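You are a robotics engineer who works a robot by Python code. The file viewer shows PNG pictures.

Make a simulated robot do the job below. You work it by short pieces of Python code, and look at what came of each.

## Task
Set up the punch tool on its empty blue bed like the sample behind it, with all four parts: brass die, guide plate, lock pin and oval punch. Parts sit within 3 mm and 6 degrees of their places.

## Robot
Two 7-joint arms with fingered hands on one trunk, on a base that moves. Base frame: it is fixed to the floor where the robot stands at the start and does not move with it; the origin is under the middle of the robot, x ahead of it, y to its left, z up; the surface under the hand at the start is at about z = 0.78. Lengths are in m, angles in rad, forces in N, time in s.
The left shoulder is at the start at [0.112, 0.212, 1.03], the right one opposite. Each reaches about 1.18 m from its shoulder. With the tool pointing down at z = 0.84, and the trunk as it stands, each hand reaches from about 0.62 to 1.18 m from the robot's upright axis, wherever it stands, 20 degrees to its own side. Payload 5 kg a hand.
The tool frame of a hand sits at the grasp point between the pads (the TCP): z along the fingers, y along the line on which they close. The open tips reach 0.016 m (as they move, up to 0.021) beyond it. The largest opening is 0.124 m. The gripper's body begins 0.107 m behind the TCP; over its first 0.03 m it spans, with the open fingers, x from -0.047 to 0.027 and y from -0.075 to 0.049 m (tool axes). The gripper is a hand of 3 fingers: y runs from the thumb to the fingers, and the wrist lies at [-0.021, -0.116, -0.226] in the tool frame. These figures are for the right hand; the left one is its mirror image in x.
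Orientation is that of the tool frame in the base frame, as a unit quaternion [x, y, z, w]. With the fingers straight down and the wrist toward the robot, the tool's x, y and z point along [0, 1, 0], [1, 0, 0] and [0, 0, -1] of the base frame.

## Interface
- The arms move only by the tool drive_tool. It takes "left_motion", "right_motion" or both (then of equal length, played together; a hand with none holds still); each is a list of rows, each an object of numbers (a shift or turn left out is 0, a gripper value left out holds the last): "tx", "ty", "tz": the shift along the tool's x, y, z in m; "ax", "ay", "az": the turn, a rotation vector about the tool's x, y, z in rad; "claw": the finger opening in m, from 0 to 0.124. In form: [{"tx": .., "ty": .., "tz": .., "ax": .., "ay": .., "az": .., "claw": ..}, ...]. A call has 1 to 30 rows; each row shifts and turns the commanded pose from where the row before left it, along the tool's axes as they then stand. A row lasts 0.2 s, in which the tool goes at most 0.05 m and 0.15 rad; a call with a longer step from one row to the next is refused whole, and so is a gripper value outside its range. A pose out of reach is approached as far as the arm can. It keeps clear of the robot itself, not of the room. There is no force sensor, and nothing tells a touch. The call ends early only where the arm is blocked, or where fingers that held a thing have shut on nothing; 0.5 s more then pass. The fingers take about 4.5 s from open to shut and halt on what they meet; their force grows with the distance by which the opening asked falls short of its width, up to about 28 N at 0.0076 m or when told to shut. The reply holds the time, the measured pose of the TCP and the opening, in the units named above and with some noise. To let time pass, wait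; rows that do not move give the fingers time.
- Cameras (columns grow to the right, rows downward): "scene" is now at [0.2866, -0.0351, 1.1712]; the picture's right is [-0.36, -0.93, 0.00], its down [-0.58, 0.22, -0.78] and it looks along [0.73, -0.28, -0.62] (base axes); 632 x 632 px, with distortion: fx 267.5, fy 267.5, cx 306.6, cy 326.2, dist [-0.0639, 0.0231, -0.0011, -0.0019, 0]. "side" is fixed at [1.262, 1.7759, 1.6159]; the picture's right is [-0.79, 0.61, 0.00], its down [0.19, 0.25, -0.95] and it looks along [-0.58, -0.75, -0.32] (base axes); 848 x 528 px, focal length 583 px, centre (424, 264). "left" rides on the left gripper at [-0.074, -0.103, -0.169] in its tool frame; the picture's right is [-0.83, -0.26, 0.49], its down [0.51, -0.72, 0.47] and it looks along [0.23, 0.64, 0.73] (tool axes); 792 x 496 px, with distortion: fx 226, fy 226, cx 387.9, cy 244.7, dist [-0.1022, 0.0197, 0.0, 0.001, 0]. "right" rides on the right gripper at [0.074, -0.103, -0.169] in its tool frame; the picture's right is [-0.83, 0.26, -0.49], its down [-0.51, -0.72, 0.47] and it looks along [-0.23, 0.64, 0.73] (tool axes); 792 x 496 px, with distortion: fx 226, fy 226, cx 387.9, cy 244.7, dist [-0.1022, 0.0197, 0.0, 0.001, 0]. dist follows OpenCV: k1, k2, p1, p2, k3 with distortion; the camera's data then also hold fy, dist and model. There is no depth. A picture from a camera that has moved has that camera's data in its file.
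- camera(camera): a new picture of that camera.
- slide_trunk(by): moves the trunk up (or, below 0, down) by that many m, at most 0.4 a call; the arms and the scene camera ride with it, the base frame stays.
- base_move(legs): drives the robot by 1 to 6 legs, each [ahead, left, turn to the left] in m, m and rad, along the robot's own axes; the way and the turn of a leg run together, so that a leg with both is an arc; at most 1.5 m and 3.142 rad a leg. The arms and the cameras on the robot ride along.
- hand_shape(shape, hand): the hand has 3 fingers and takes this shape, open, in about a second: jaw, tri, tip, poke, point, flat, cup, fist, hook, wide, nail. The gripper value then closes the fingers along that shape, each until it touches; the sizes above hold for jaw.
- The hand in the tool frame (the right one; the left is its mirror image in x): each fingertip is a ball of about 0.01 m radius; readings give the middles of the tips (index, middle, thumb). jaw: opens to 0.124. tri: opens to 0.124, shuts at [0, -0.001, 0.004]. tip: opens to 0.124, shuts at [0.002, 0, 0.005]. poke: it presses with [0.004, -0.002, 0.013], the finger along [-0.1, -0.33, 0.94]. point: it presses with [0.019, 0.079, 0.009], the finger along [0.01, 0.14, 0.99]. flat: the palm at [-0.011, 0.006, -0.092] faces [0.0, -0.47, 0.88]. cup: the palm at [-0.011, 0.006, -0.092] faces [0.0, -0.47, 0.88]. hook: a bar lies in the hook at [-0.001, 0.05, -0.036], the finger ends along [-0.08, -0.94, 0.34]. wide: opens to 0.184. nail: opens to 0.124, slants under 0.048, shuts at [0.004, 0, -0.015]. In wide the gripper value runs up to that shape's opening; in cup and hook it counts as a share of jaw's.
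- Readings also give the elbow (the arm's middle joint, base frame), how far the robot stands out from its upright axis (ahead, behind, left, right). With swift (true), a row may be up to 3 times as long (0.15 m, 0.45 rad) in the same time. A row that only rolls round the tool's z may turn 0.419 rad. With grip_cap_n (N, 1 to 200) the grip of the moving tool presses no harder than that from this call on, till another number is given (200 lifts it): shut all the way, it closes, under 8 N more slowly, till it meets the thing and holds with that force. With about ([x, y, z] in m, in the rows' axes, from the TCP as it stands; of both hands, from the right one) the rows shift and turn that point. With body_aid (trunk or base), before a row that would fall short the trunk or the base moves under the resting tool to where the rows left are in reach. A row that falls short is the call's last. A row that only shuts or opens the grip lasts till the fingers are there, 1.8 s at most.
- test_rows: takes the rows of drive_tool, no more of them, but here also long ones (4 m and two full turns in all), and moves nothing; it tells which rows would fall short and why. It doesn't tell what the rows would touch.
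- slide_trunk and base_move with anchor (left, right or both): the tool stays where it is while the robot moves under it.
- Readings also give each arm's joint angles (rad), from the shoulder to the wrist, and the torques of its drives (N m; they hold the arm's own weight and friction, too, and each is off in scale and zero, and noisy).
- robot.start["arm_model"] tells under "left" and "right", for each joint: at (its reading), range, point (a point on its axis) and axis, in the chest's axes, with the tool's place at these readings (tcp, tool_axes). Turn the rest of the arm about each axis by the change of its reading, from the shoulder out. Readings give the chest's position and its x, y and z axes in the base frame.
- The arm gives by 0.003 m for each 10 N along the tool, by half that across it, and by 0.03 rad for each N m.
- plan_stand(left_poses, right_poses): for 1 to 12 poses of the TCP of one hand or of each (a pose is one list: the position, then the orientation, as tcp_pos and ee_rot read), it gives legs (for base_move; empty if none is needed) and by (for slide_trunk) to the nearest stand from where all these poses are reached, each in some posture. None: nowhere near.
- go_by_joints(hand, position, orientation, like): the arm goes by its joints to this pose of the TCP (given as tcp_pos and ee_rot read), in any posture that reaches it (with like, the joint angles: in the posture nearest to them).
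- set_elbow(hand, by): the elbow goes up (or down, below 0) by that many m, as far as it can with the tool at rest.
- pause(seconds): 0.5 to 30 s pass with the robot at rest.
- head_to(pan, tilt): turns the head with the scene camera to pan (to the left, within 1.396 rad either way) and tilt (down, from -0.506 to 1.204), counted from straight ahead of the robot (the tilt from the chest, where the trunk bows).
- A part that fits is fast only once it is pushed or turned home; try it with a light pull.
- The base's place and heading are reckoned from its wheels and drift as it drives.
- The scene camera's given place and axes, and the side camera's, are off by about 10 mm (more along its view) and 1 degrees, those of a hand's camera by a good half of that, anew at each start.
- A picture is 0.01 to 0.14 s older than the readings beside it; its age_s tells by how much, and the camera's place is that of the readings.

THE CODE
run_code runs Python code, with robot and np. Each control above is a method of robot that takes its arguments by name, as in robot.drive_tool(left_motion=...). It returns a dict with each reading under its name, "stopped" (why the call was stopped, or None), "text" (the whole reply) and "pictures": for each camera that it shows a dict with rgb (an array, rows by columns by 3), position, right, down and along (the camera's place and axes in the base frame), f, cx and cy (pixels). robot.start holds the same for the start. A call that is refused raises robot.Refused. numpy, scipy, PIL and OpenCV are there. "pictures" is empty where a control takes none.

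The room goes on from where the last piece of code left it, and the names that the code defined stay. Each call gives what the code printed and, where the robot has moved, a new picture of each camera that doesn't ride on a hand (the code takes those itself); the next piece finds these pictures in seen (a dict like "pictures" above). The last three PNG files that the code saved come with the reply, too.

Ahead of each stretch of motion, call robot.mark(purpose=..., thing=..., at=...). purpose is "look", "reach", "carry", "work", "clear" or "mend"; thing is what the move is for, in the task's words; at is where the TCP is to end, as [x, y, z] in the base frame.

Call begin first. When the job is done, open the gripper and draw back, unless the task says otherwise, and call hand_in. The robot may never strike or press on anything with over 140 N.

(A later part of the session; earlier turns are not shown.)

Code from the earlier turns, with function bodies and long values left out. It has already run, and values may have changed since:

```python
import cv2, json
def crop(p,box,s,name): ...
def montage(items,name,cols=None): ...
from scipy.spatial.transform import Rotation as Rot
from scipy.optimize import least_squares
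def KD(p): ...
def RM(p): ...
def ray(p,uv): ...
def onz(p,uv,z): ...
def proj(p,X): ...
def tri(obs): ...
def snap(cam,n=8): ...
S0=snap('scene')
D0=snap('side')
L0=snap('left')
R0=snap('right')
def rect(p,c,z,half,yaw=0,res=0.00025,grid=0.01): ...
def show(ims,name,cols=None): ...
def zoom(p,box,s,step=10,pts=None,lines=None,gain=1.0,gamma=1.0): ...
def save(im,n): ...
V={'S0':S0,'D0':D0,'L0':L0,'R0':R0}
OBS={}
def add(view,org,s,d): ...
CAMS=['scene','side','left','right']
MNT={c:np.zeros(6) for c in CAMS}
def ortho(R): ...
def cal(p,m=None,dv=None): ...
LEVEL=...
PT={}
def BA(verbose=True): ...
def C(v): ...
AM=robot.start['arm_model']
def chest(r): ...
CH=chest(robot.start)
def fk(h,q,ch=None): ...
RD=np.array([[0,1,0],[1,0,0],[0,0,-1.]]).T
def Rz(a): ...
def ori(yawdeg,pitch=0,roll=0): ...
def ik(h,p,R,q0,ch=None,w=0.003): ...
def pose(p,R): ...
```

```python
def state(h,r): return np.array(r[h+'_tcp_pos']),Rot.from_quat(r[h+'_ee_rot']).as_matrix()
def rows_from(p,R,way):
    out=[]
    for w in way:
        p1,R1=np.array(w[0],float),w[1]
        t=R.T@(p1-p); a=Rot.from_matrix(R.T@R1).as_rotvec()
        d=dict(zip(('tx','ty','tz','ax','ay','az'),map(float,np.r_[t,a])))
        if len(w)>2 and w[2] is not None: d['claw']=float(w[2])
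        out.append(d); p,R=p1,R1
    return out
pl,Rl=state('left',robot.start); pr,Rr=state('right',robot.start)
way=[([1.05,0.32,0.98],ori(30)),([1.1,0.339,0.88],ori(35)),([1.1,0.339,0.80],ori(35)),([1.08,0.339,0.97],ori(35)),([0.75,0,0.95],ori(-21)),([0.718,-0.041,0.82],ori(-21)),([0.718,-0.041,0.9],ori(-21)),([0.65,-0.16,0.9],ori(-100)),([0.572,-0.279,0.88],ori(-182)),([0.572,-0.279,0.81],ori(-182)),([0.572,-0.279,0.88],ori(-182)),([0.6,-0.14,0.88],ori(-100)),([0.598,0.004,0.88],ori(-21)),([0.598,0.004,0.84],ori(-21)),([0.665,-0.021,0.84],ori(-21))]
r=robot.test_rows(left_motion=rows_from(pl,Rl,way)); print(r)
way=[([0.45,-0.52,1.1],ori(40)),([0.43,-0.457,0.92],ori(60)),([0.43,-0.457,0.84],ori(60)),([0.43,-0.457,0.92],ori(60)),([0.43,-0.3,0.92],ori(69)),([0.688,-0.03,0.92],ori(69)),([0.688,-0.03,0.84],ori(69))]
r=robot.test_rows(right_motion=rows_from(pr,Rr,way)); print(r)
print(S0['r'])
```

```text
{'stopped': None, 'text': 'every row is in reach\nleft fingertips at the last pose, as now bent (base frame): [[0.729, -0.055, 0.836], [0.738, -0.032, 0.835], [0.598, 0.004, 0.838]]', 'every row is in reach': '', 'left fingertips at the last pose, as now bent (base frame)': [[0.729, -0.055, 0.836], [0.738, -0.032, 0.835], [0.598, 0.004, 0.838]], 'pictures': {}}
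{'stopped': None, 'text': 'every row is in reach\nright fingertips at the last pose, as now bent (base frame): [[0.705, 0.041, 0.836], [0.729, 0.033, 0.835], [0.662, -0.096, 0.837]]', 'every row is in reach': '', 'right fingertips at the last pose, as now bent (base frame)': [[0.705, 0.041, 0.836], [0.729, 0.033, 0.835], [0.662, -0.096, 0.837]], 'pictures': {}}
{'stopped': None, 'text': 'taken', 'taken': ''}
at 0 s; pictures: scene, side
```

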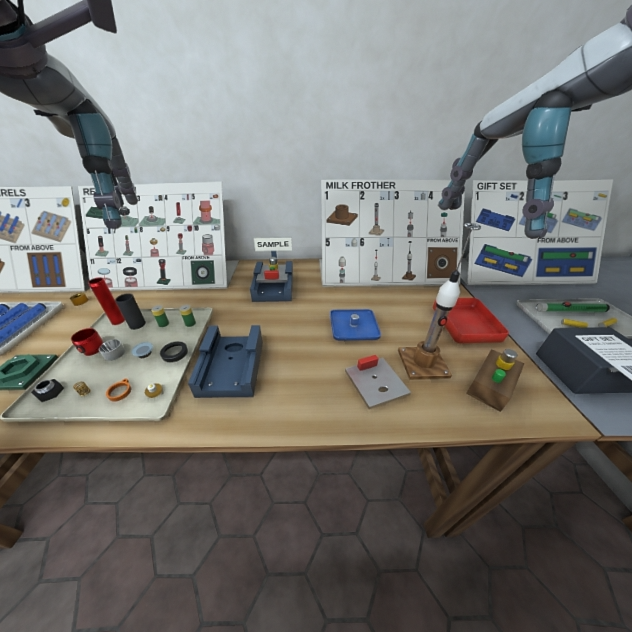

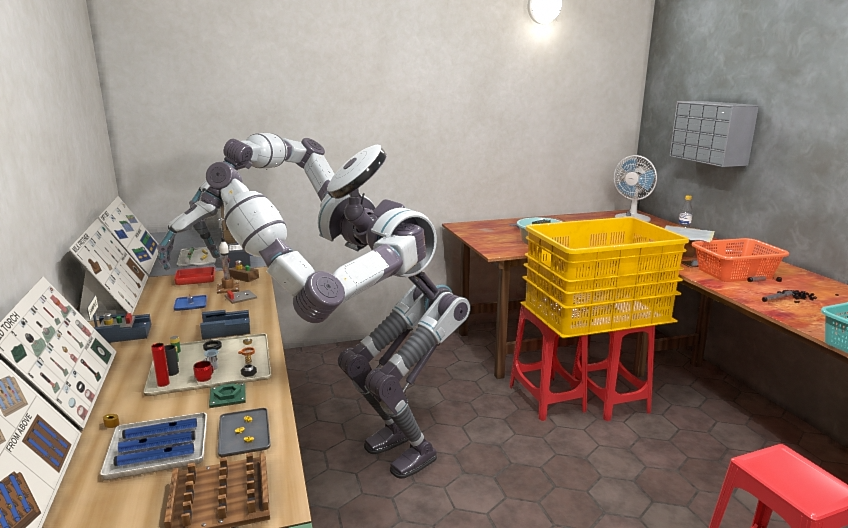

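```python
from scipy.interpolate import PchipInterpolator, CubicSpline
CMD={'left':(np.array([0.7993,0.0772,1.0788]),ori(0)),'right':(np.array([0.5487,-0.425,1.0785]),ori(0))}
LAST=robot.start
def yaw_of(R): return np.degrees(np.arctan2(R[1,1],R[0,1]))
def split(R,ref):
    y=yaw_of(R); y+=360*np.round((ref-y)/360)
    return y,Rot.from_matrix(ori(y).T@R).as_rotvec()
def path(h,way,v=0.04,w=0.13,claw=None,nmin=2,ease=True,start=None):
    p,R=start or CMD[h]; y,e=split(R,0); K=[np.r_[p,np.radians(y),e]]
    for q,Rq in way:
        y,e=split(Rq,y); K.append(np.r_[q,np.radians(y),e])
    K=np.array(K)
    def cost(D): return np.maximum(np.linalg.norm(D[:,:3],axis=1)/v,np.linalg.norm(D[:,3:],axis=1)/w)
    s=np.r_[0,np.cumsum(cost(np.diff(K,axis=0))+1e-6)]
    sp=PchipInterpolator(s,K); ss=np.linspace(0,s[-1],600); Q=sp(ss); c=np.r_[0,np.cumsum(cost(np.diff(Q,axis=0))+1e-12)]
    n=nmin
    while True:
        i=np.arange(n); vel=np.minimum(1,np.minimum(i+1,n-i)/3.) if ease else np.ones(n)
        if vel.sum()>=c[-1]: break
        n+=1
    tt=np.cumsum(vel)/vel.sum()*c[-1]; out=[]
    for k,t in enumerate(tt):
        q=sp(np.interp(t,c,ss)); cl=claw((k+1)/n) if callable(claw) else claw
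        out.append((q[:3],ori(np.degrees(q[3]))@Rot.from_rotvec(q[4:]).as_matrix(),cl))
    return out
def report(h,r):
    p,R=state(h,r); pc,Rc=CMD[h]
    print(h,'t',r['time_s'],'stopped',r['stopped'],'pos',p,'err mm',((p-pc)*1e3).round(1),'rot err deg',np.degrees(Rot.from_matrix(R@Rc.T).as_rotvec()).round(2),'w',r[h+'_gripper_width'])
    print('  tips',r[h+'_fingertips'],'elbow',r[h+'_elbow'],'chest',r['chest position']);print('  q',r[h+'_joint angles'],'tau',r[h+'_joint torques'])
LOG=[]
def run(h,way,quiet=False,**kw):
    global LAST
    for i in range(0,len(way),30):
        part=way[i:i+30]
        r=robot.drive_tool(**{h+'_motion':rows_from(*CMD[h],part)},**kw); LAST=r
        CMD[h]=(np.array(part[-1][0],float),part[-1][1]); LOG.append((h,CMD[h],{k:v for k,v in r.items() if k!='pictures'}))
        if r['stopped'] or 'short' in r['text']: print(r['text']); break
    if not quiet: report(h,r)
    return r
def predict(h,way,q=None,every=3):
    q=np.array(LAST[h+'_joint angles']) if q is None else q
    for k,wp in enumerate(way):
        q,e=ik(h,wp[0],wp[1],q,chest(LAST))
        if k%every==0 or k==len(way)-1:
            pts=fk(h,q,chest(LAST))[2]; print(k,wp[0].round(3),round(yaw_of(wp[1])),'q',q.round(2),'elb',pts[3].round(3),'wr',pts[5].round(3),round(e,4))
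    return q
W1=path('left',[([1.02,0.28,0.99],ori(27)),([1.095,0.335,0.895],ori(35))],claw=0.055)
print(len(W1)); q=predict('left',W1)
W2=path('left',[([1.1,0.339,0.805],ori(35)),([1.06,0.32,0.96],ori(30)),([0.9,0.15,0.98],ori(5)),([0.73,-0.03,0.9],ori(-21)),([0.718,-0.041,0.82],ori(-21))],start=W1[-1][:2]); q=predict('left',W2,q)
W3=path('left',[([0.718,-0.041,0.9],ori(-21)),([0.65,-0.16,0.9],ori(-100)),([0.572,-0.279,0.88],ori(-182)),([0.572,-0.279,0.81],ori(-182)),([0.572,-0.279,0.88],ori(-182)),([0.6,-0.14,0.88],ori(-100)),([0.598,0.004,0.88],ori(-21)),([0.598,0.004,0.84],ori(-21))],start=W2[-1][:2]); q=predict('left',W3,q,4)
```

```text
14
0 [0.808 0.086 1.079] 1 q [ 2.12  0.44 -0.76  1.74  0.88 -2.01  0.86] elb [0.555 0.396 0.999] wr [0.692 0.105 1.304] 0.0
3 [0.879 0.155 1.066] 10 q [ 2.13  0.49 -0.78  1.57  0.8  -1.93  0.82] elb [0.547 0.415 1.002] wr [0.761 0.156 1.292] 0.0
6 [0.957 0.228 1.03 ] 20 q [ 2.13  0.5  -0.82  1.35  0.7  -1.81  0.8 ] elb [0.545 0.419 1.002] wr [0.841 0.209 1.256] 0.0
9 [1.034 0.291 0.978] 29 q [ 2.14  0.46 -0.86  1.07  0.61 -1.65  0.8 ] elb [0.554 0.399 1.003] wr [0.922 0.254 1.204] 0.0
12 [1.089 0.331 0.905] 34 q [ 2.13  0.39 -0.89  0.79  0.54 -1.48  0.81] elb [0.567 0.366 0.998] wr [0.981 0.283 1.131] 0.0
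13 [1.095 0.335 0.895] 35 q [ 2.13  0.37 -0.9   0.75  0.54 -1.45  0.81] elb [0.569 0.36  0.998] wr [0.988 0.286 1.121] 0.0
0 [1.096 0.336 0.882] 35 q [ 2.12  0.37 -0.9   0.75  0.53 -1.44  0.81] elb [0.568 0.361 0.991] wr [0.989 0.287 1.107] 0.0
3 [1.095 0.337 0.834] 34 q [ 2.06  0.39 -0.9   0.78  0.53 -1.39  0.83] elb [0.562 0.368 0.964] wr [0.988 0.289 1.06 ] 0.0
6 [1.068 0.324 0.949] 31 q [ 2.15  0.43 -0.88  0.9   0.58 -1.55  0.77] elb [0.56  0.385 1.007] wr [0.958 0.283 1.175] 0.0
9 [0.986 0.247 0.975] 19 q [ 2.07  0.52 -0.84  1.3   0.69 -1.7   0.77] elb [0.54  0.425 0.978] wr [0.87  0.23  1.201] 0.0
12 [0.907 0.157 0.98 ] 6 q [ 2.02  0.53 -0.82  1.58  0.79 -1.77  0.78] elb [0.535 0.429 0.956] wr [0.789 0.166 1.206] 0.0
15 [0.826 0.071 0.966] -7 q [ 1.97  0.5  -0.82  1.79  0.87 -1.8   0.78] elb [0.536 0.418 0.932] wr [0.714 0.106 1.192] 0.0
18 [ 0.749 -0.011  0.925] -19 q [ 1.9   0.45 -0.86  1.96  0.9  -1.78  0.79] elb [0.537 0.395 0.898] wr [0.647 0.048 1.151] 0.0
21 [ 0.719 -0.041  0.833] -21 q [ 1.77  0.45 -0.95  2.05  0.78 -1.71  0.84] elb [0.516 0.394 0.843] wr [0.618 0.021 1.059] 0.0
22 [ 0.718 -0.041  0.82 ] -21 q [ 1.75  0.46 -0.96  2.05  0.76 -1.69  0.84] elb [0.512 0.396 0.836] wr [0.618 0.02  1.046] 0.0
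0 [ 0.718 -0.041  0.833] -21 q [ 1.77  0.45 -0.95  2.05  0.78 -1.71  0.84] elb [0.516 0.394 0.843] wr [0.618 0.02  1.059] 0.0
4 [ 0.706 -0.063  0.9  ] -36 q [ 1.85  0.41 -0.88  2.01  0.97 -1.69  0.64] elb [0.537 0.378 0.876] wr [0.624 0.022 1.126] 0.0
8 [ 0.68  -0.108  0.9  ] -65 q [ 1.85  0.35 -0.86  1.93  1.22 -1.57  0.18] elb [0.544 0.352 0.87 ] wr [0.652 0.006 1.126] 0.0
12 [ 0.654 -0.153  0.9  ] -95 q [ 1.86  0.24 -0.87  1.79  1.47 -1.6  -0.28] elb [0.557 0.3   0.871] wr [ 0.686 -0.039  1.126] 0.0
16 [ 0.627 -0.196  0.899] -125 q [ 1.89  0.09 -0.89  1.62  1.66 -1.73 -0.71] elb [0.569 0.229 0.881] wr [ 0.711 -0.113  1.125] 0.0
20 [ 0.599 -0.239  0.896] -154 q [ 1.93 -0.07 -0.95  1.45  1.79 -1.92 -1.1 ] elb [0.571 0.149 0.901] wr [ 0.713 -0.208  1.121] 0.0
24 [ 0.572 -0.279  0.87 ] 178 q [ 2.04 -0.18 -1.15  1.31  1.93 -2.01 -1.52] elb [0.571 0.096 0.946] wr [ 0.687 -0.304  1.096] 0.0
28 [ 0.575 -0.27   0.88 ] -177 q [ 2.04 -0.14 -1.13  1.34  1.94 -1.97 -1.43] elb [0.575 0.112 0.946] wr [ 0.692 -0.284  1.105] 0.0
32 [ 0.588 -0.22   0.88 ] -147 q [ 1.98  0.06 -1.07  1.56  1.87 -1.73 -1.01] elb [0.58  0.21  0.919] wr [ 0.697 -0.175  1.106] 0.0
36 [ 0.598 -0.17   0.88 ] -117 q [ 1.94  0.26 -1.03  1.79  1.72 -1.53 -0.56] elb [0.567 0.303 0.902] wr [ 0.67  -0.077  1.106] 0.0
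40 [ 0.6   -0.118  0.88 ] -88 q [ 1.91  0.43 -1.01  2.02  1.49 -1.42 -0.05] elb [0.542 0.383 0.899] wr [ 0.617 -0.001  1.106] 0.0
44 [ 0.599 -0.064  0.88 ] -58 q [ 1.9   0.55 -1.    2.21  1.22 -1.48  0.49] elb [0.517 0.437 0.902] wr [0.556 0.045 1.106] 0.0
48 [ 0.598 -0.01   0.88 ] -28 q [ 1.91  0.61 -1.    2.34  1.03 -1.71  0.98] elb [0.505 0.462 0.91 ] wr [0.507 0.064 1.106] 0.0
51 [0.598 0.004 0.84 ] -21 q [ 1.85  0.64 -1.05  2.37  0.91 -1.73  1.09] elb [0.491 0.472 0.89 ] wr [0.498 0.065 1.066] 0.0
at 0 s; pictures: none, as the robot has not moved
```

```python
robot.mark(purpose='reach',thing='brass die',at=[1.1,0.339,0.803])
r=run('left',W1)
def shot(name,cam,n=6):
    p=snap(cam,n); p['stand']=0; p['cmd']=dict(CMD); p['last']={k:v for k,v in LAST.items() if k!='pictures'}; V[name]=p; return p
L1=shot('L1','left')
save(zoom(L1,(0,0,792,496),2.4,50,pts=proj(C('L1'),np.array(list(PT.values())))),'a.png')
save(rect(C('L1'),(1.1005,0.339),0.805,0.05,0,0.00012),'b.png')
```

```text
left t 3.2 stopped None pos [1.0951 0.3337 0.896 ] err mm [ 0.1 -1.3  1. ] rot err deg [ 0.    0.26 -0.13] w 0.0548
  tips [[-0.0078, 0.0376, 0.0042], [0.0145, 0.0374, 0.0047], [0.0003, -0.0394, 0.0031]] elbow [0.5647, 0.3673, 1.023] chest [0.098, 0.0002, 1.0419]
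  q [2.196, 0.396, -1.091, 0.728, 0.696, -1.408, 0.852] tau [40.95, -1.82, 11.39, 12.34, -0.28, 1.3, -0.01]
Traceback (most recent call last):
  File "code11", line 7, in <module>
    save(zoom(L1,(0,0,792,496),2.4,50,pts=proj(C('L1'),np.array(list(PT.values())))),'a.png')
         ~~~~^^^^^^^^^^^^^^^^^^^^^^^^^^^^^^^^^^^^^^^^^^^^^^^^^^^^^^^^^^^^^^^^^^^^^^^
  File "code5", line 15, in zoom
    for q in pts: cv2.drawMarker(im,(int(round((q[0]-x0)*s)),int(round((q[1]-y0)*s))),(255,0,255),cv2.MARKER_CROSS,9,1)
                  ~~~~~~~~~~~~~~^^^^^^^^^^^^^^^^^^^^^^^^^^^^^^^^^^^^^^^^^^^^^^^^^^^^^^^^^^^^^^^^^^^^^^^^^^^^^^^^^^^^^^^
cv2.error: OpenCV(4.12.0) :-1: error: (-5:Bad argument) in function 'drawMarker'
> Overload resolution failed:
>  - Can't parse 'position'. Sequence item with index 0 has a wrong type
>  - Can't parse 'position'. Sequence item with index 0 has a wrong type
at 3 s; pictures: scene, side
```

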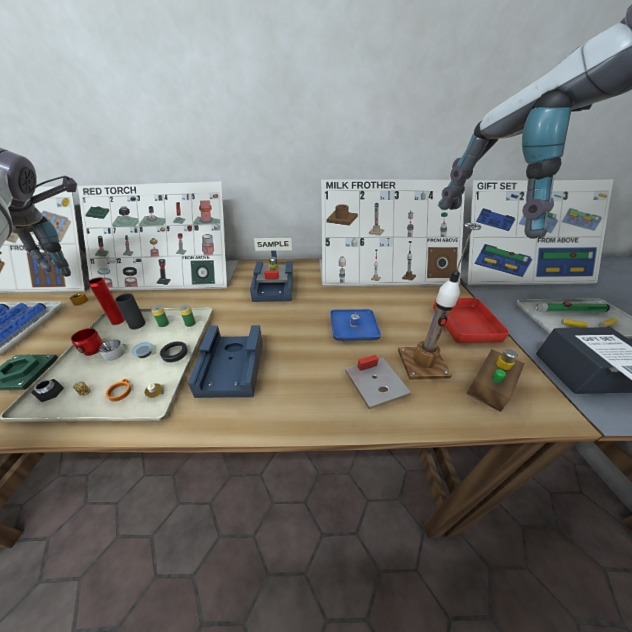

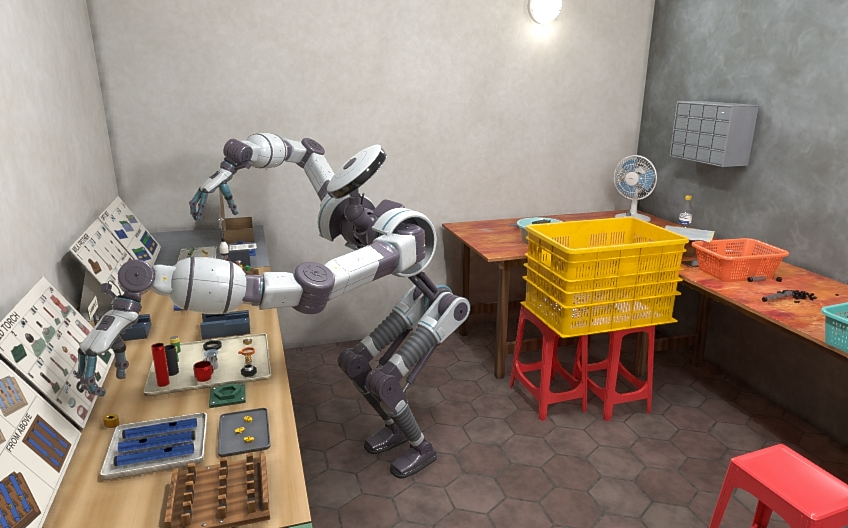

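```python
def vis(v):
    p=C(v); out={}
    for k,X in PT.items():
        c=(X-p['position'])@RM(p)
        if c[2]>0.02 and np.hypot(c[0],c[1])/c[2]<2.3:
            q=proj(p,X)[0]
            if 0<q[0]<p['rgb'].shape[1] and 0<q[1]<p['rgb'].shape[0]: out[k]=q
    return out
def tiles(v,name,keys=None,half=12,s=10,cols=8):
    d=vis(v); ims=[]; T={}
    for k,q in d.items():
        if keys and k not in keys: continue
        im=zoom(V[v],(q[0]-half,q[1]-half,q[0]+half+1e-6,q[1]+half+1e-6),s,0,pts=[q]); cv2.putText(im,k,(3,14),0,0.5,(255,0,0),2); ims.append(im)
        T[k]=(q.copy(),np.array([(len(ims)-1)%cols,(len(ims)-1)//cols])*2*half*s+half*s,s)
    show(ims,name,cols); TIL[v]=T
TIL={}
def addt(v,d):
    for k,xy in d.items():
        q,c,s=TIL[v][k]; OBS[k][v]=q+(np.array(xy)-c)/s
save(zoom(L1,(0,0,792,496),2.4,50,pts=vis('L1').values()),'a.png')
save(rect(C('L1'),(1.1005,0.339),0.805,0.05,0,0.00012),'b.png')
tiles('L1','c.png')
```

```text
at 3 s; pictures: a.png, b.png, c.png
```

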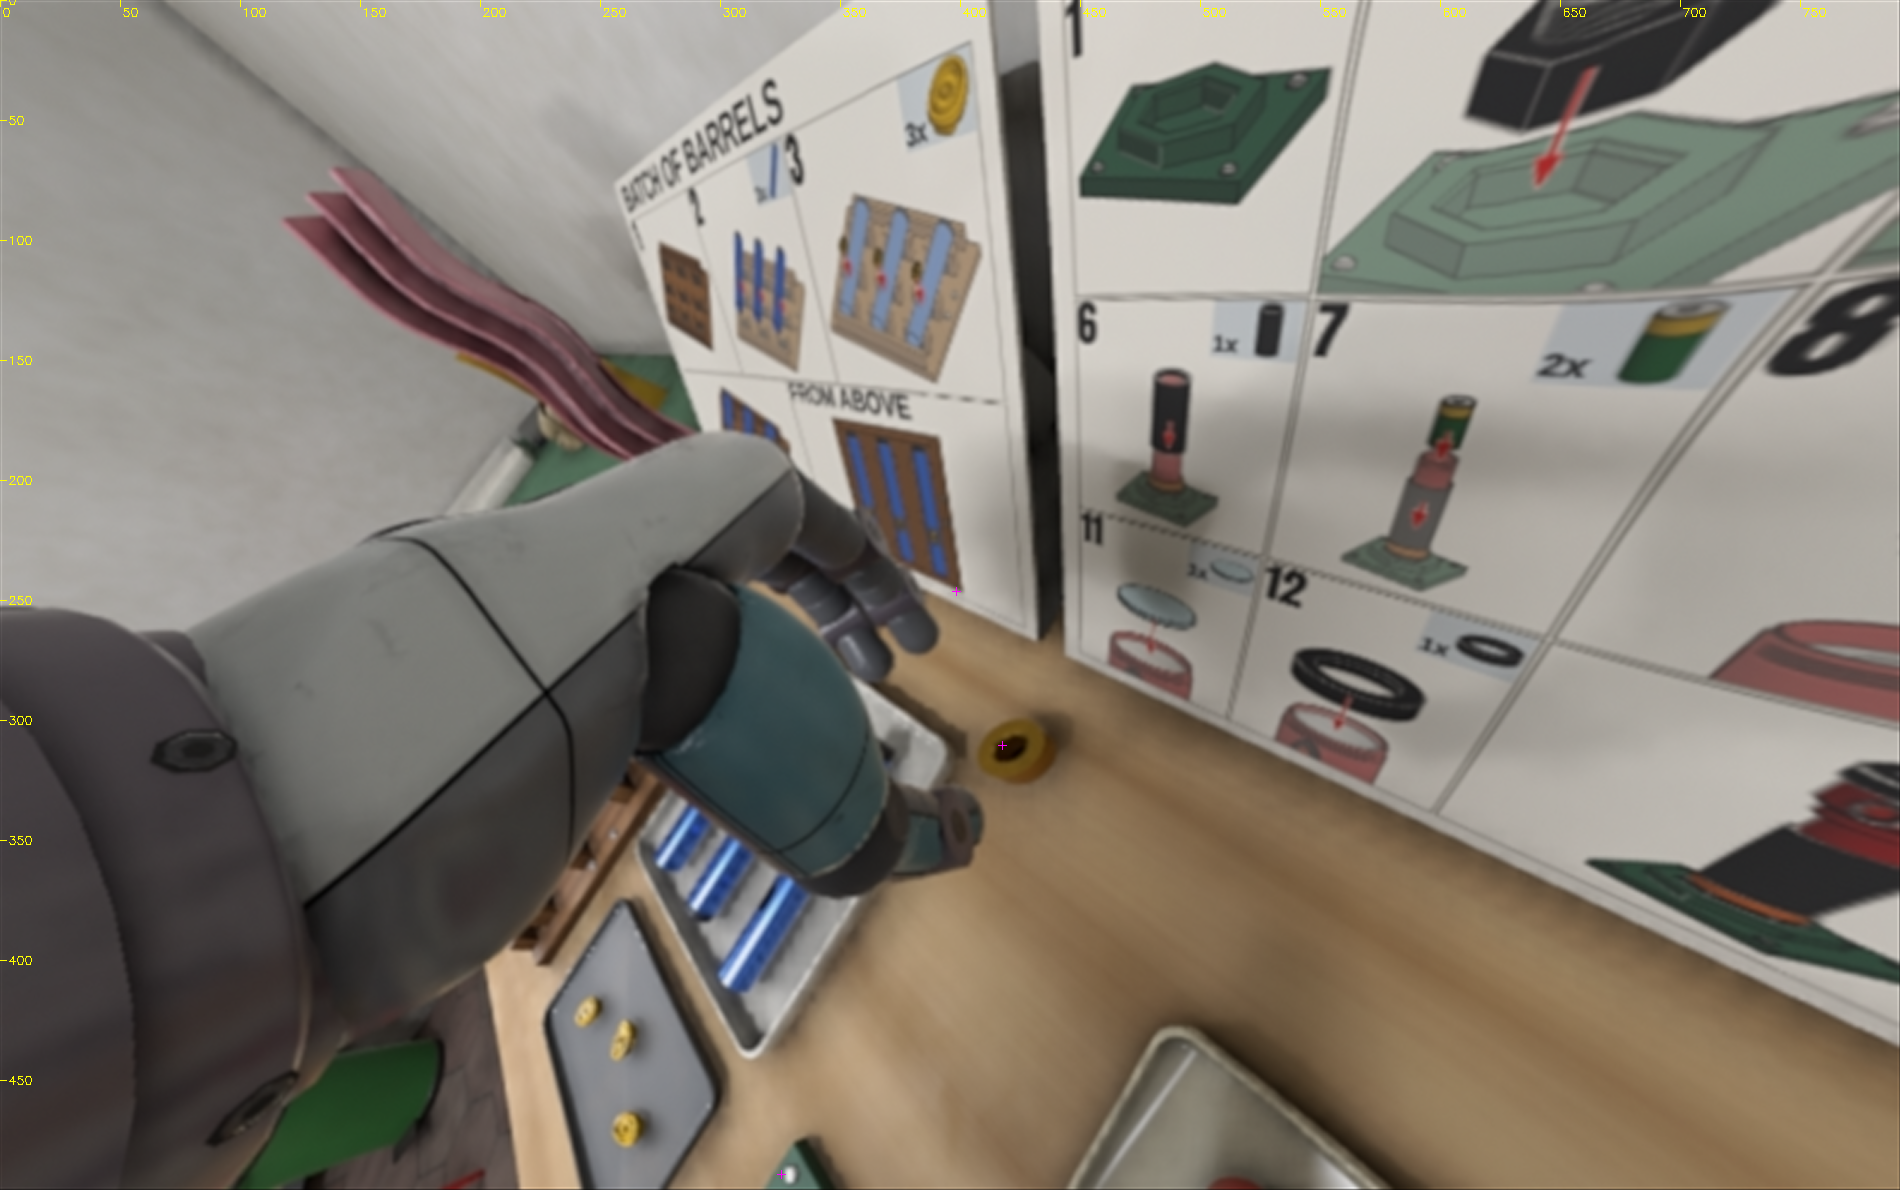

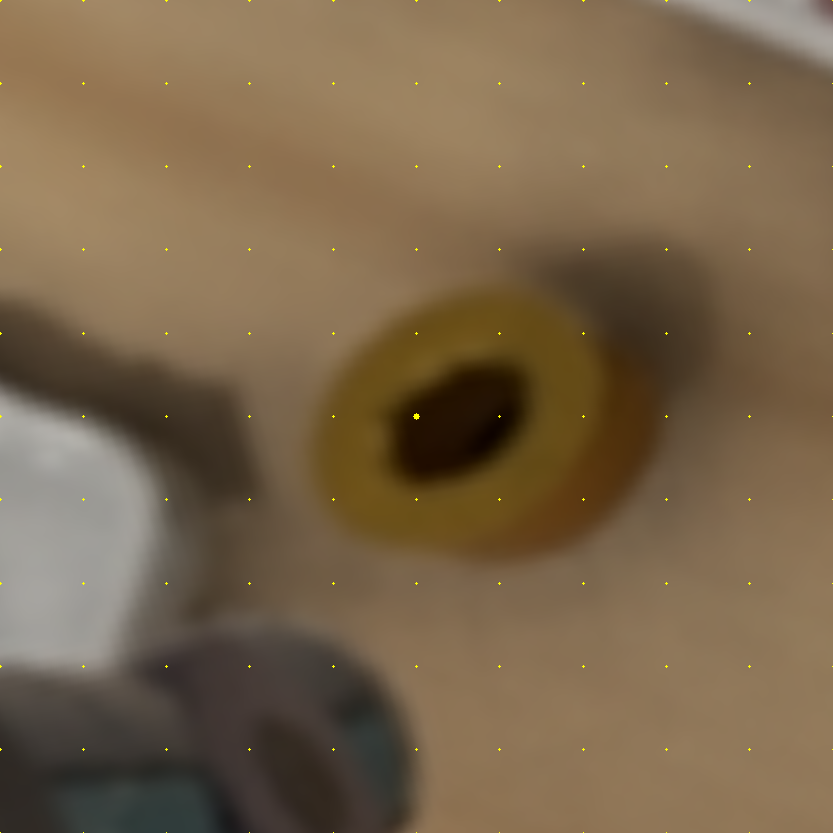

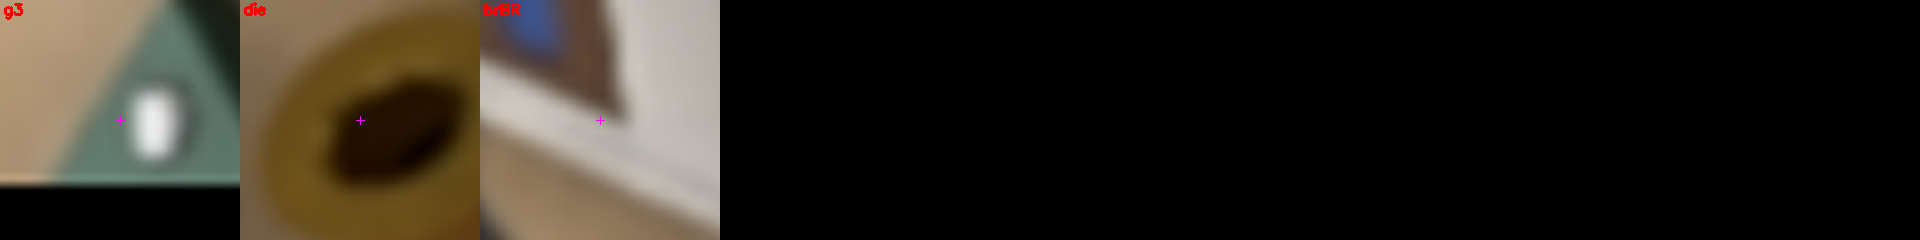

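```python
addt('L1',dict(g3=(157,124),die=(395,131),brBR=(629,126)))
add('L1',(0,0),2.4,dict(lens=(1157,605),ring=(1356,683),brTR=(938,437),brTL=(833,418),ydisc=(947,93),y1=(626,1128),y2=(623,1040),y3=(588,1011)))
add('S0',(0,170),5,dict(lens=(517,504),ring=(647,504),brTR=(302,408),brTL=(133,411),ydisc=(326,159)))
add('D0',(0,180),5,dict(lens=(358,1113),ring=(400,1033),brTR=(187,1169),brTL=(109,1301),y1=(1238,1190),y2=(1197,1247),y3=(1242,1293)))
add('R0',(0,0),5,dict(lens=(1091,204),ring=(1164,284)))
add('L0',(280,80),4,dict(y1=(40,1259)))
BA(['die','ph','bNRb','pA','pin'])
from scipy.ndimage import map_coordinates, gaussian_filter1d
def samp(p,uv):
    return np.stack([map_coordinates(p['f32'][...,c],[uv[...,1],uv[...,0]],order=3,mode='nearest') for c in range(3)],-1)
def edges(p,uv,rng=2.0,wcol=None,closed=False):
    t=np.gradient(uv,axis=0); t/=np.linalg.norm(t,axis=1,keepdims=True); n=np.c_[-t[:,1],t[:,0]]
    s=np.arange(-rng-1,rng+1.01,0.1); I=samp(p,uv[:,None]+s[None,:,None]*n[:,None])
    G=gaussian_filter1d(I,4,axis=1,order=1,mode='nearest')*10
    g=np.linalg.norm(G,axis=2) if wcol is None else np.abs(G@np.array(wcol,float))
    g=g[:,10:-10]; s=s[10:-10]; k=g.argmax(1); ok=(k>0)&(k<len(s)-1)
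    return uv+s[k][:,None]*n,n,g.max(1)*ok
def ell(c,a,b,yaw,th):  # b along yaw, a across
    u=np.array([np.cos(yaw),np.sin(yaw),0]);v=np.array([-np.sin(yaw),np.cos(yaw),0])
    return np.array(c)+np.outer(b*np.cos(th),u)+np.outer(a*np.sin(th),v)
def fit(model,x0,sig,iters=(2.5,1.5,1.2),gmin=3,pr=True):
    x0=np.array(x0,float); x=x0.copy(); sig=np.array(sig,float)
    for rng in iters:
        E=[edges(m[0],proj(m[0],m[1]),min(rng,m[3]) if len(m)>3 else rng,m[2] if len(m)>2 else None) for m in model(x)]
        def f(x):
            r=[((proj(m[0],m[1])-e[0])*e[1]).sum(1)*(e[2]>gmin)/0.3 for m,e in zip(model(x),E)]
            return np.r_[np.concatenate(r),(x-x0)/sig]
        s=least_squares(f,x,loss='soft_l1',x_scale=sig); x=s.x
    sd=np.sqrt(np.diag(np.linalg.inv(s.jac.T@s.jac)))
    if pr: print('fit',x,'\n sd',sd,'rms px',(0.3*np.sqrt(np.mean(s.fun[:-len(x)]**2))).round(2))
    return x
def overlay(ms,size=700,pad=8,**kw):
    ids=[]; ims=[]
    for m in ms:
        if not any(m[0] is i for i in ids): ids.append(m[0])
    for p in ids:
        L=[proj(p,m[1]) for m in ms if m[0] is p]; A=np.concatenate(L); c=(A.min(0)+A.max(0))/2; h=(A.max(0)-A.min(0)).max()/2+pad
        ims.append(zoom(p,(c[0]-h,c[1]-h,c[0]+h,c[1]+h),size/2/h,0,lines=L,**kw))
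    return ims
TH=np.linspace(0,2*np.pi,60,endpoint=False)
cL1=C('L1')
m=lambda x:[(cL1,ell([x[0],x[1],PT['die'][2]],x[2],x[3],x[4],TH),(0,1,-1)),(cL1,ell([x[0],x[1],PT['die'][2]-0.001],x[5],x[6],x[4],TH))]
xd=fit(m,[*PT['die'][:2],0.019,0.014,np.radians(35),0.0095,0.0065],[.01,.01,.01,.01,1,.01,.01]); print(np.degrees(xd[4]))
show(overlay(m(xd)),'a.png')
p,R=state('left',LAST)
tp=p+np.array(LAST['left_fingertips'])@R.T
D1=shot('D1','side');S1=shot('S1','scene')
def circ(p,X,r):
    d=X-p['position']; d/=np.linalg.norm(d); a=np.cross(d,[0,0,1.]); a/=np.linalg.norm(a); b=np.cross(d,a); t=np.linspace(0,2*np.pi,40)
    return X+r*(np.outer(np.cos(t),a)+np.outer(np.sin(t),b))
show(overlay([(c,circ(c,X,0.01)) for c in (cL1,C('D1'),C('S1')) for X in tp],600),'b.png')
```

```text
scene [ 0.0017 -0.007  -0.0149  0.0039  0.0082  0.0161] [0.0024 0.003  0.0033 0.0033 0.0027 0.0023]
side [-0.0023  0.0088  0.0075  0.0019  0.0094  0.0048] [0.0048 0.0046 0.0048 0.002  0.0031 0.0036]
left [-0.0004 -0.0061  0.0049  0.0009  0.0023 -0.0001] [0.0024 0.0024 0.0034 0.0031 0.0027 0.003 ]
right [ 0.0008 -0.0008  0.0059  0.0058  0.0069  0.0064] [0.0029 0.0028 0.0039 0.0029 0.0032 0.0026]
S0 rms 0.23 []
D0 rms 0.3 [('blk', array([-1.2, -0.2])), ('bFL', array([-0.2,  1.2]))]
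L0 rms 0.19 []
R0 rms 0.17 []
L1 rms 0.11 []
ph [ 0.6938 -0.0319  0.8032] [0.0024 0.0023 0.0038]
bNRb [ 0.5979 -0.0533  0.7836] [0.0025 0.0024 0.0039]
die [1.1062 0.3355 0.8048] [0.0023 0.0022 0.0038]
pA [ 0.5896 -0.2383  0.7914] [0.0029 0.0027 0.0039]
pin [ 0.4358 -0.4587  0.8406] [0.0034 0.0033 0.004 ]
fit [1.1062 0.3359 0.0187 0.0136 0.6018 0.0095 0.0059] 
 sd [0.0001 0.0001 0.0001 0.0001 0.0137 0.0001 0.0001] rms px 0.2
34.47830987813081
at 3 s; pictures: a.png, b.png
```

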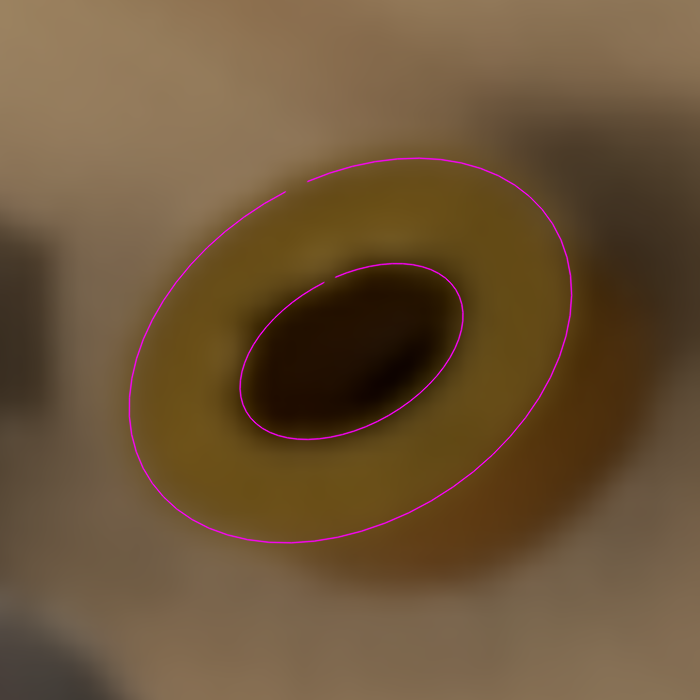

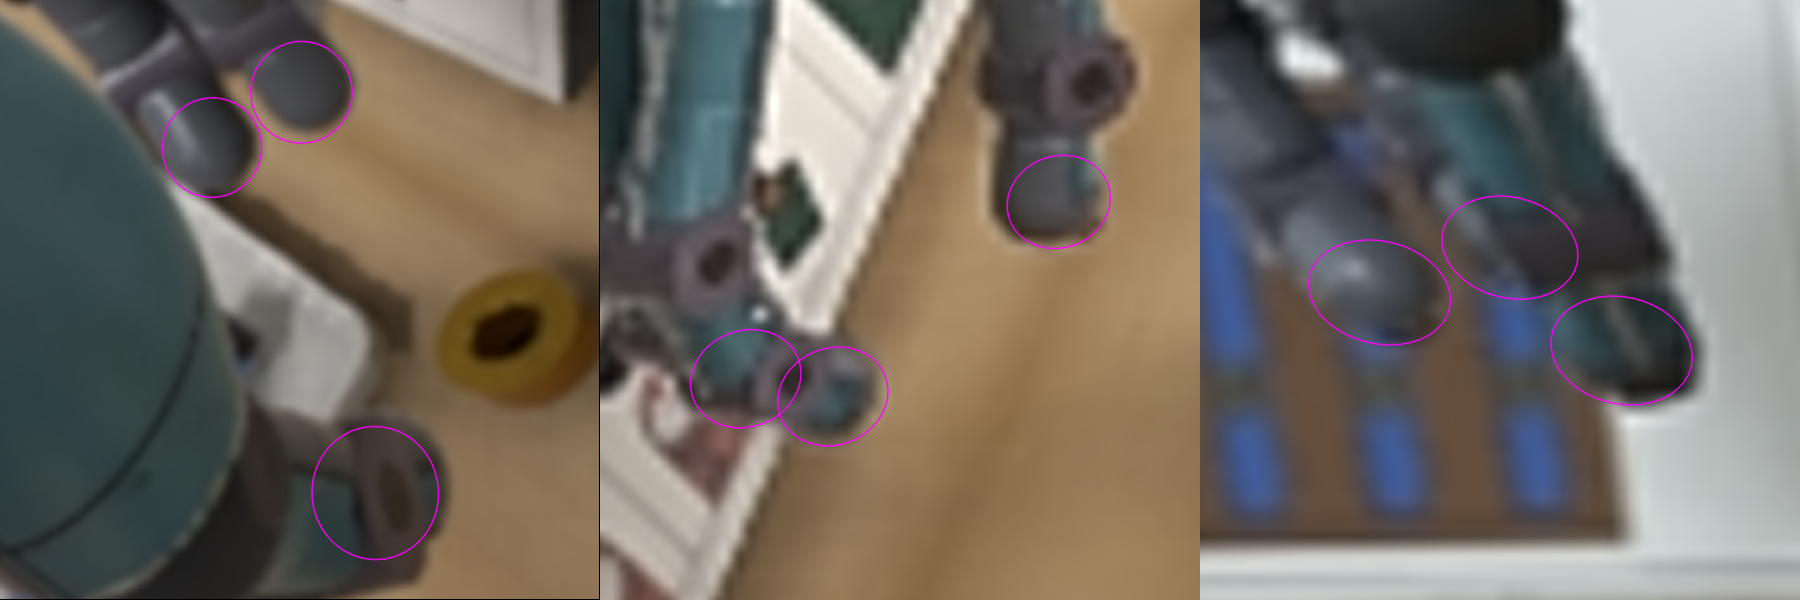

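```python
V['S0']['last']=V['D0']['last']=V['L0']['last']=V['R0']['last']={k:v for k,v in robot.start.items() if k!='pictures'}
def tipsW(h,r):
    p,R=state(h,r); return p+np.array(r[h+'_fingertips'])@R.T
FT=[]
def tiptiles(items,name,cols=6):
    ims=[]; FT.clear()
    for v,h,i in items:
        c=C(v); X=tipsW(h,V[v]['last'])[i]; q=proj(c,X)[0]; l=proj(c,circ(c,X,0.01)); half=np.abs(l-q).max()*2; s=150/half
        im=zoom(c,(q[0]-half,q[1]-half,q[0]+half+1e-6,q[1]+half+1e-6),s,0,lines=[l],gamma=0.7); cv2.putText(im,f'{len(ims)} {v} {h} {i}',(3,14),0,0.5,(255,0,0),2); ims.append(im); FT.append((v,X,q,s))
    show(ims,name,cols)
tiptiles([('L1','left',0),('L1','left',1),('D1','left',1),('D1','left',2),('S1','left',1),('S1','left',2),('L0','left',1),('L0','left',2),('S0','left',0),('S0','left',2),('R0','right',0),('R0','right',1),('R0','right',2),('S0','right',0),('S0','right',1),('S0','right',2),('D1','right',0),('D1','right',2)],'a.png')
```

```text
at 3 s; pictures: a.png
```

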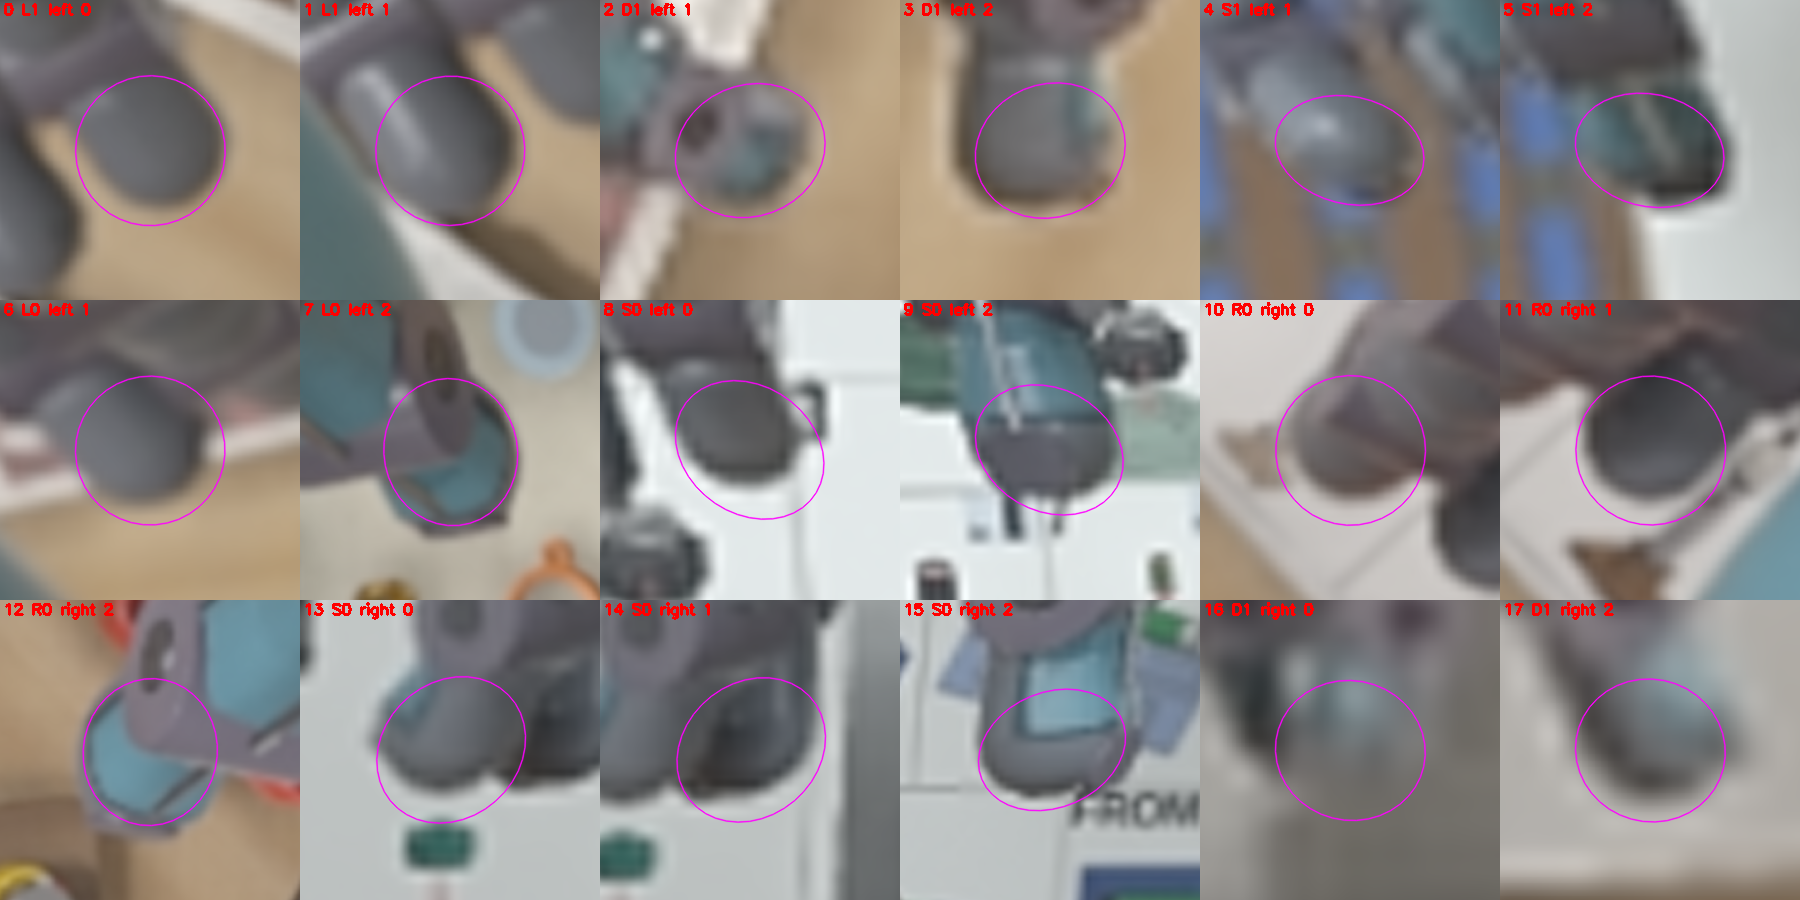

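```python
FIX=[]
for i,xy in {0:(158,143),1:(147,152),2:(142,140),3:(130,138),4:(147,150),5:(157,150),6:(140,138),7:(150,158),8:(138,125),9:(147,135),10:(152,137),11:(148,136),12:(148,158),13:(142,130),14:(145,133),15:(155,138),17:(152,130)}.items():
    v,X,q,s=FT[i]; FIX.append((v,X,q+(np.array(xy)-150)/s,12/s))
def BA(verbose=True):
    names=[k for k in OBS if len(OBS[k])>=2]
    X0=np.array([tri([(cal(V[v]),uv) for v,uv in OBS[k].items()])[0] for k in names])
    idx={k:i for i,k in enumerate(names)}
    vs=[v for v in V if any(v in OBS[k] for k in names) or any(a[0]==v for a in FIX)]
    per={v:([idx[k] for k in names if v in OBS[k]],np.array([OBS[k][v] for k in names if v in OBS[k]])) for v in vs}
    fx={v:[np.array([a[j] for a in FIX if a[0]==v]) for j in (1,2,3)] for v in vs}
    sig={'scene':[.007,.007,.012,.012,.012,.012],'side':[.007,.007,.012,.012,.012,.012],'left':[.004,.004,.006,.007,.007,.007],'right':[.004,.004,.006,.007,.007,.007]}
    nv=len(vs)
    def f(x,det=False):
        M=x[:24].reshape(4,6); DV=x[24:24+6*nv].reshape(nv,6); X=x[24+6*nv:].reshape(-1,3); r=[];d={}
        for j,v in enumerate(vs):
            i,uv=per[v]; c=cal(V[v],M[CAMS.index(V[v]['cam'])],DV[j])
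            if len(i):
                e=proj(c,X[i])-uv; d[v]=(i,e); r.append(e.ravel()/0.35)
            if len(fx[v][0]): r.append(((proj(c,fx[v][0])-fx[v][1])/fx[v][2][:,None]).ravel())
            r.append(DV[j]/np.array([.0003]*3+[.001]*3)*(10 if V[v]['cam']=='side' else 1))
        for j,c in enumerate(CAMS): r.append(M[j]/sig[c])
        for g in LEVEL:
            z=X[[idx[k] for k in g if k in idx],2]; r.append((z-z.mean())/0.0005)
        return d if det else np.concatenate(r)
    x0=np.r_[np.concatenate([MNT[c] for c in CAMS]),np.zeros(6*nv),X0.ravel()]
    s=least_squares(f,x0,loss='soft_l1',f_scale=2,x_scale=0.001,max_nfev=15)
    Cv=np.linalg.inv(s.jac.T@s.jac); sd=np.sqrt(np.diag(Cv))
    for j,c in enumerate(CAMS):
        MNT[c]=s.x[6*j:6*j+6]; print(c,MNT[c],sd[6*j:6*j+6])
    for j,v in enumerate(vs): V[v]['dv']=s.x[24+6*j:30+6*j]
    X=s.x[24+6*nv:].reshape(-1,3); SD=sd[24+6*nv:].reshape(-1,3)
    for k in names: PT[k]=X[idx[k]]
    for v,(i,e) in f(s.x,True).items():
        print(v,'rms',np.sqrt((e**2).mean()).round(2),(V[v]['dv']*1e3).round(1),[(names[a],b.round(1)) for a,b in zip(i,e) if np.abs(b).max()>0.9])
    if verbose:
        for k in names:
            if verbose is True or k in verbose: print(k,PT[k],SD[idx[k]])
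BA(['die','ph','bNRb','pA','pin'])
cL1=C('L1');cD=C('D0');cS=C('S0')
def near(c,X,yaw,span=70,n=14):
    d=c['position']-X; a=np.arctan2(d[1],d[0])-yaw; return a+np.radians(np.linspace(-span,span,n))
X=PT['die'];yw=np.radians(34.5)
def m(x):
    top=[x[0],x[1],x[7]];bot=[x[0],x[1],x[8]]
    return [(cL1,ell(top,x[2],x[3],x[4],TH),(0,1,-1)),(cL1,ell(np.array(top)-[0,0,.001],x[5],x[6],x[4],TH)),
      (cL1,ell(bot,x[2],x[3],x[4],near(cL1,X,yw,50))),
      (cD,ell(bot,x[2],x[3],x[4],near(cD,X,yw,60))),(cD,ell(top,x[2],x[3],x[4],TH[::2])),
      (cS,ell(bot,x[2],x[3],x[4],near(cS,X,yw))),(cS,ell(top,x[2],x[3],x[4],np.pi+near(cS,X,yw)))]
xd=fit(m,[*X[:2],0.0187,0.0136,yw,0.0095,0.006,X[2],X[2]-0.021],[.01,.01,.01,.01,1,.01,.01,.01,.01],iters=(1.2,1,1)); print(np.degrees(xd[4]))
show(overlay(m(xd),600),'a.png')
```

```text
scene [ 0.0026 -0.0051 -0.0139  0.0043  0.0071  0.0163] [0.001  0.0014 0.0009 0.0028 0.0014 0.0015]
side [-0.0001  0.0088  0.0078  0.001   0.0084  0.0043] [0.0036 0.0031 0.0029 0.0013 0.0018 0.0027]
left [ 0.0002 -0.0055  0.0063 -0.      0.0021 -0.0006] [0.0008 0.0009 0.0007 0.0023 0.002  0.0023]
right [0.0008 0.0007 0.0075 0.0064 0.006  0.0061] [0.001  0.0009 0.001  0.0023 0.0024 0.0017]
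S0 rms 0.22 [ 0.   0.   0.  -0.3  0.2 -0.1] []
D0 rms 0.31 [-0.  0. -0.  0. -0.  0.] [('blk', array([-1.3, -0.2])), ('bFL', array([-0.3,  1.2]))]
L0 rms 0.18 [ 0.2 -0.  -0.   0.2  0.8 -0.1] []
R0 rms 0.17 [0.  0.  0.  0.1 0.1 0.1] []
L1 rms 0.11 [-0.2 -0.   0.  -0.2 -0.7  0.1] []
ph [ 0.6938 -0.032   0.8008] [0.0008 0.0008 0.0011]
bNRb [ 0.5978 -0.0535  0.7811] [0.001  0.001  0.0014]
die [1.1061 0.336  0.8028] [0.0008 0.0009 0.001 ]
pA [ 0.5897 -0.2388  0.7887] [0.0011 0.0009 0.0012]
pin [ 0.4358 -0.4597  0.8378] [0.0011 0.0012 0.0013]
fit [1.1061 0.3362 0.0187 0.0135 0.6082 0.0095 0.0059 0.8032 0.7817] 
 sd [0.0001 0.0001 0.0001 0.0001 0.0125 0.0001 0.0001 0.0002 0.0002] rms px 0.23
34.84720103349155
at 3 s; pictures: a.png
```

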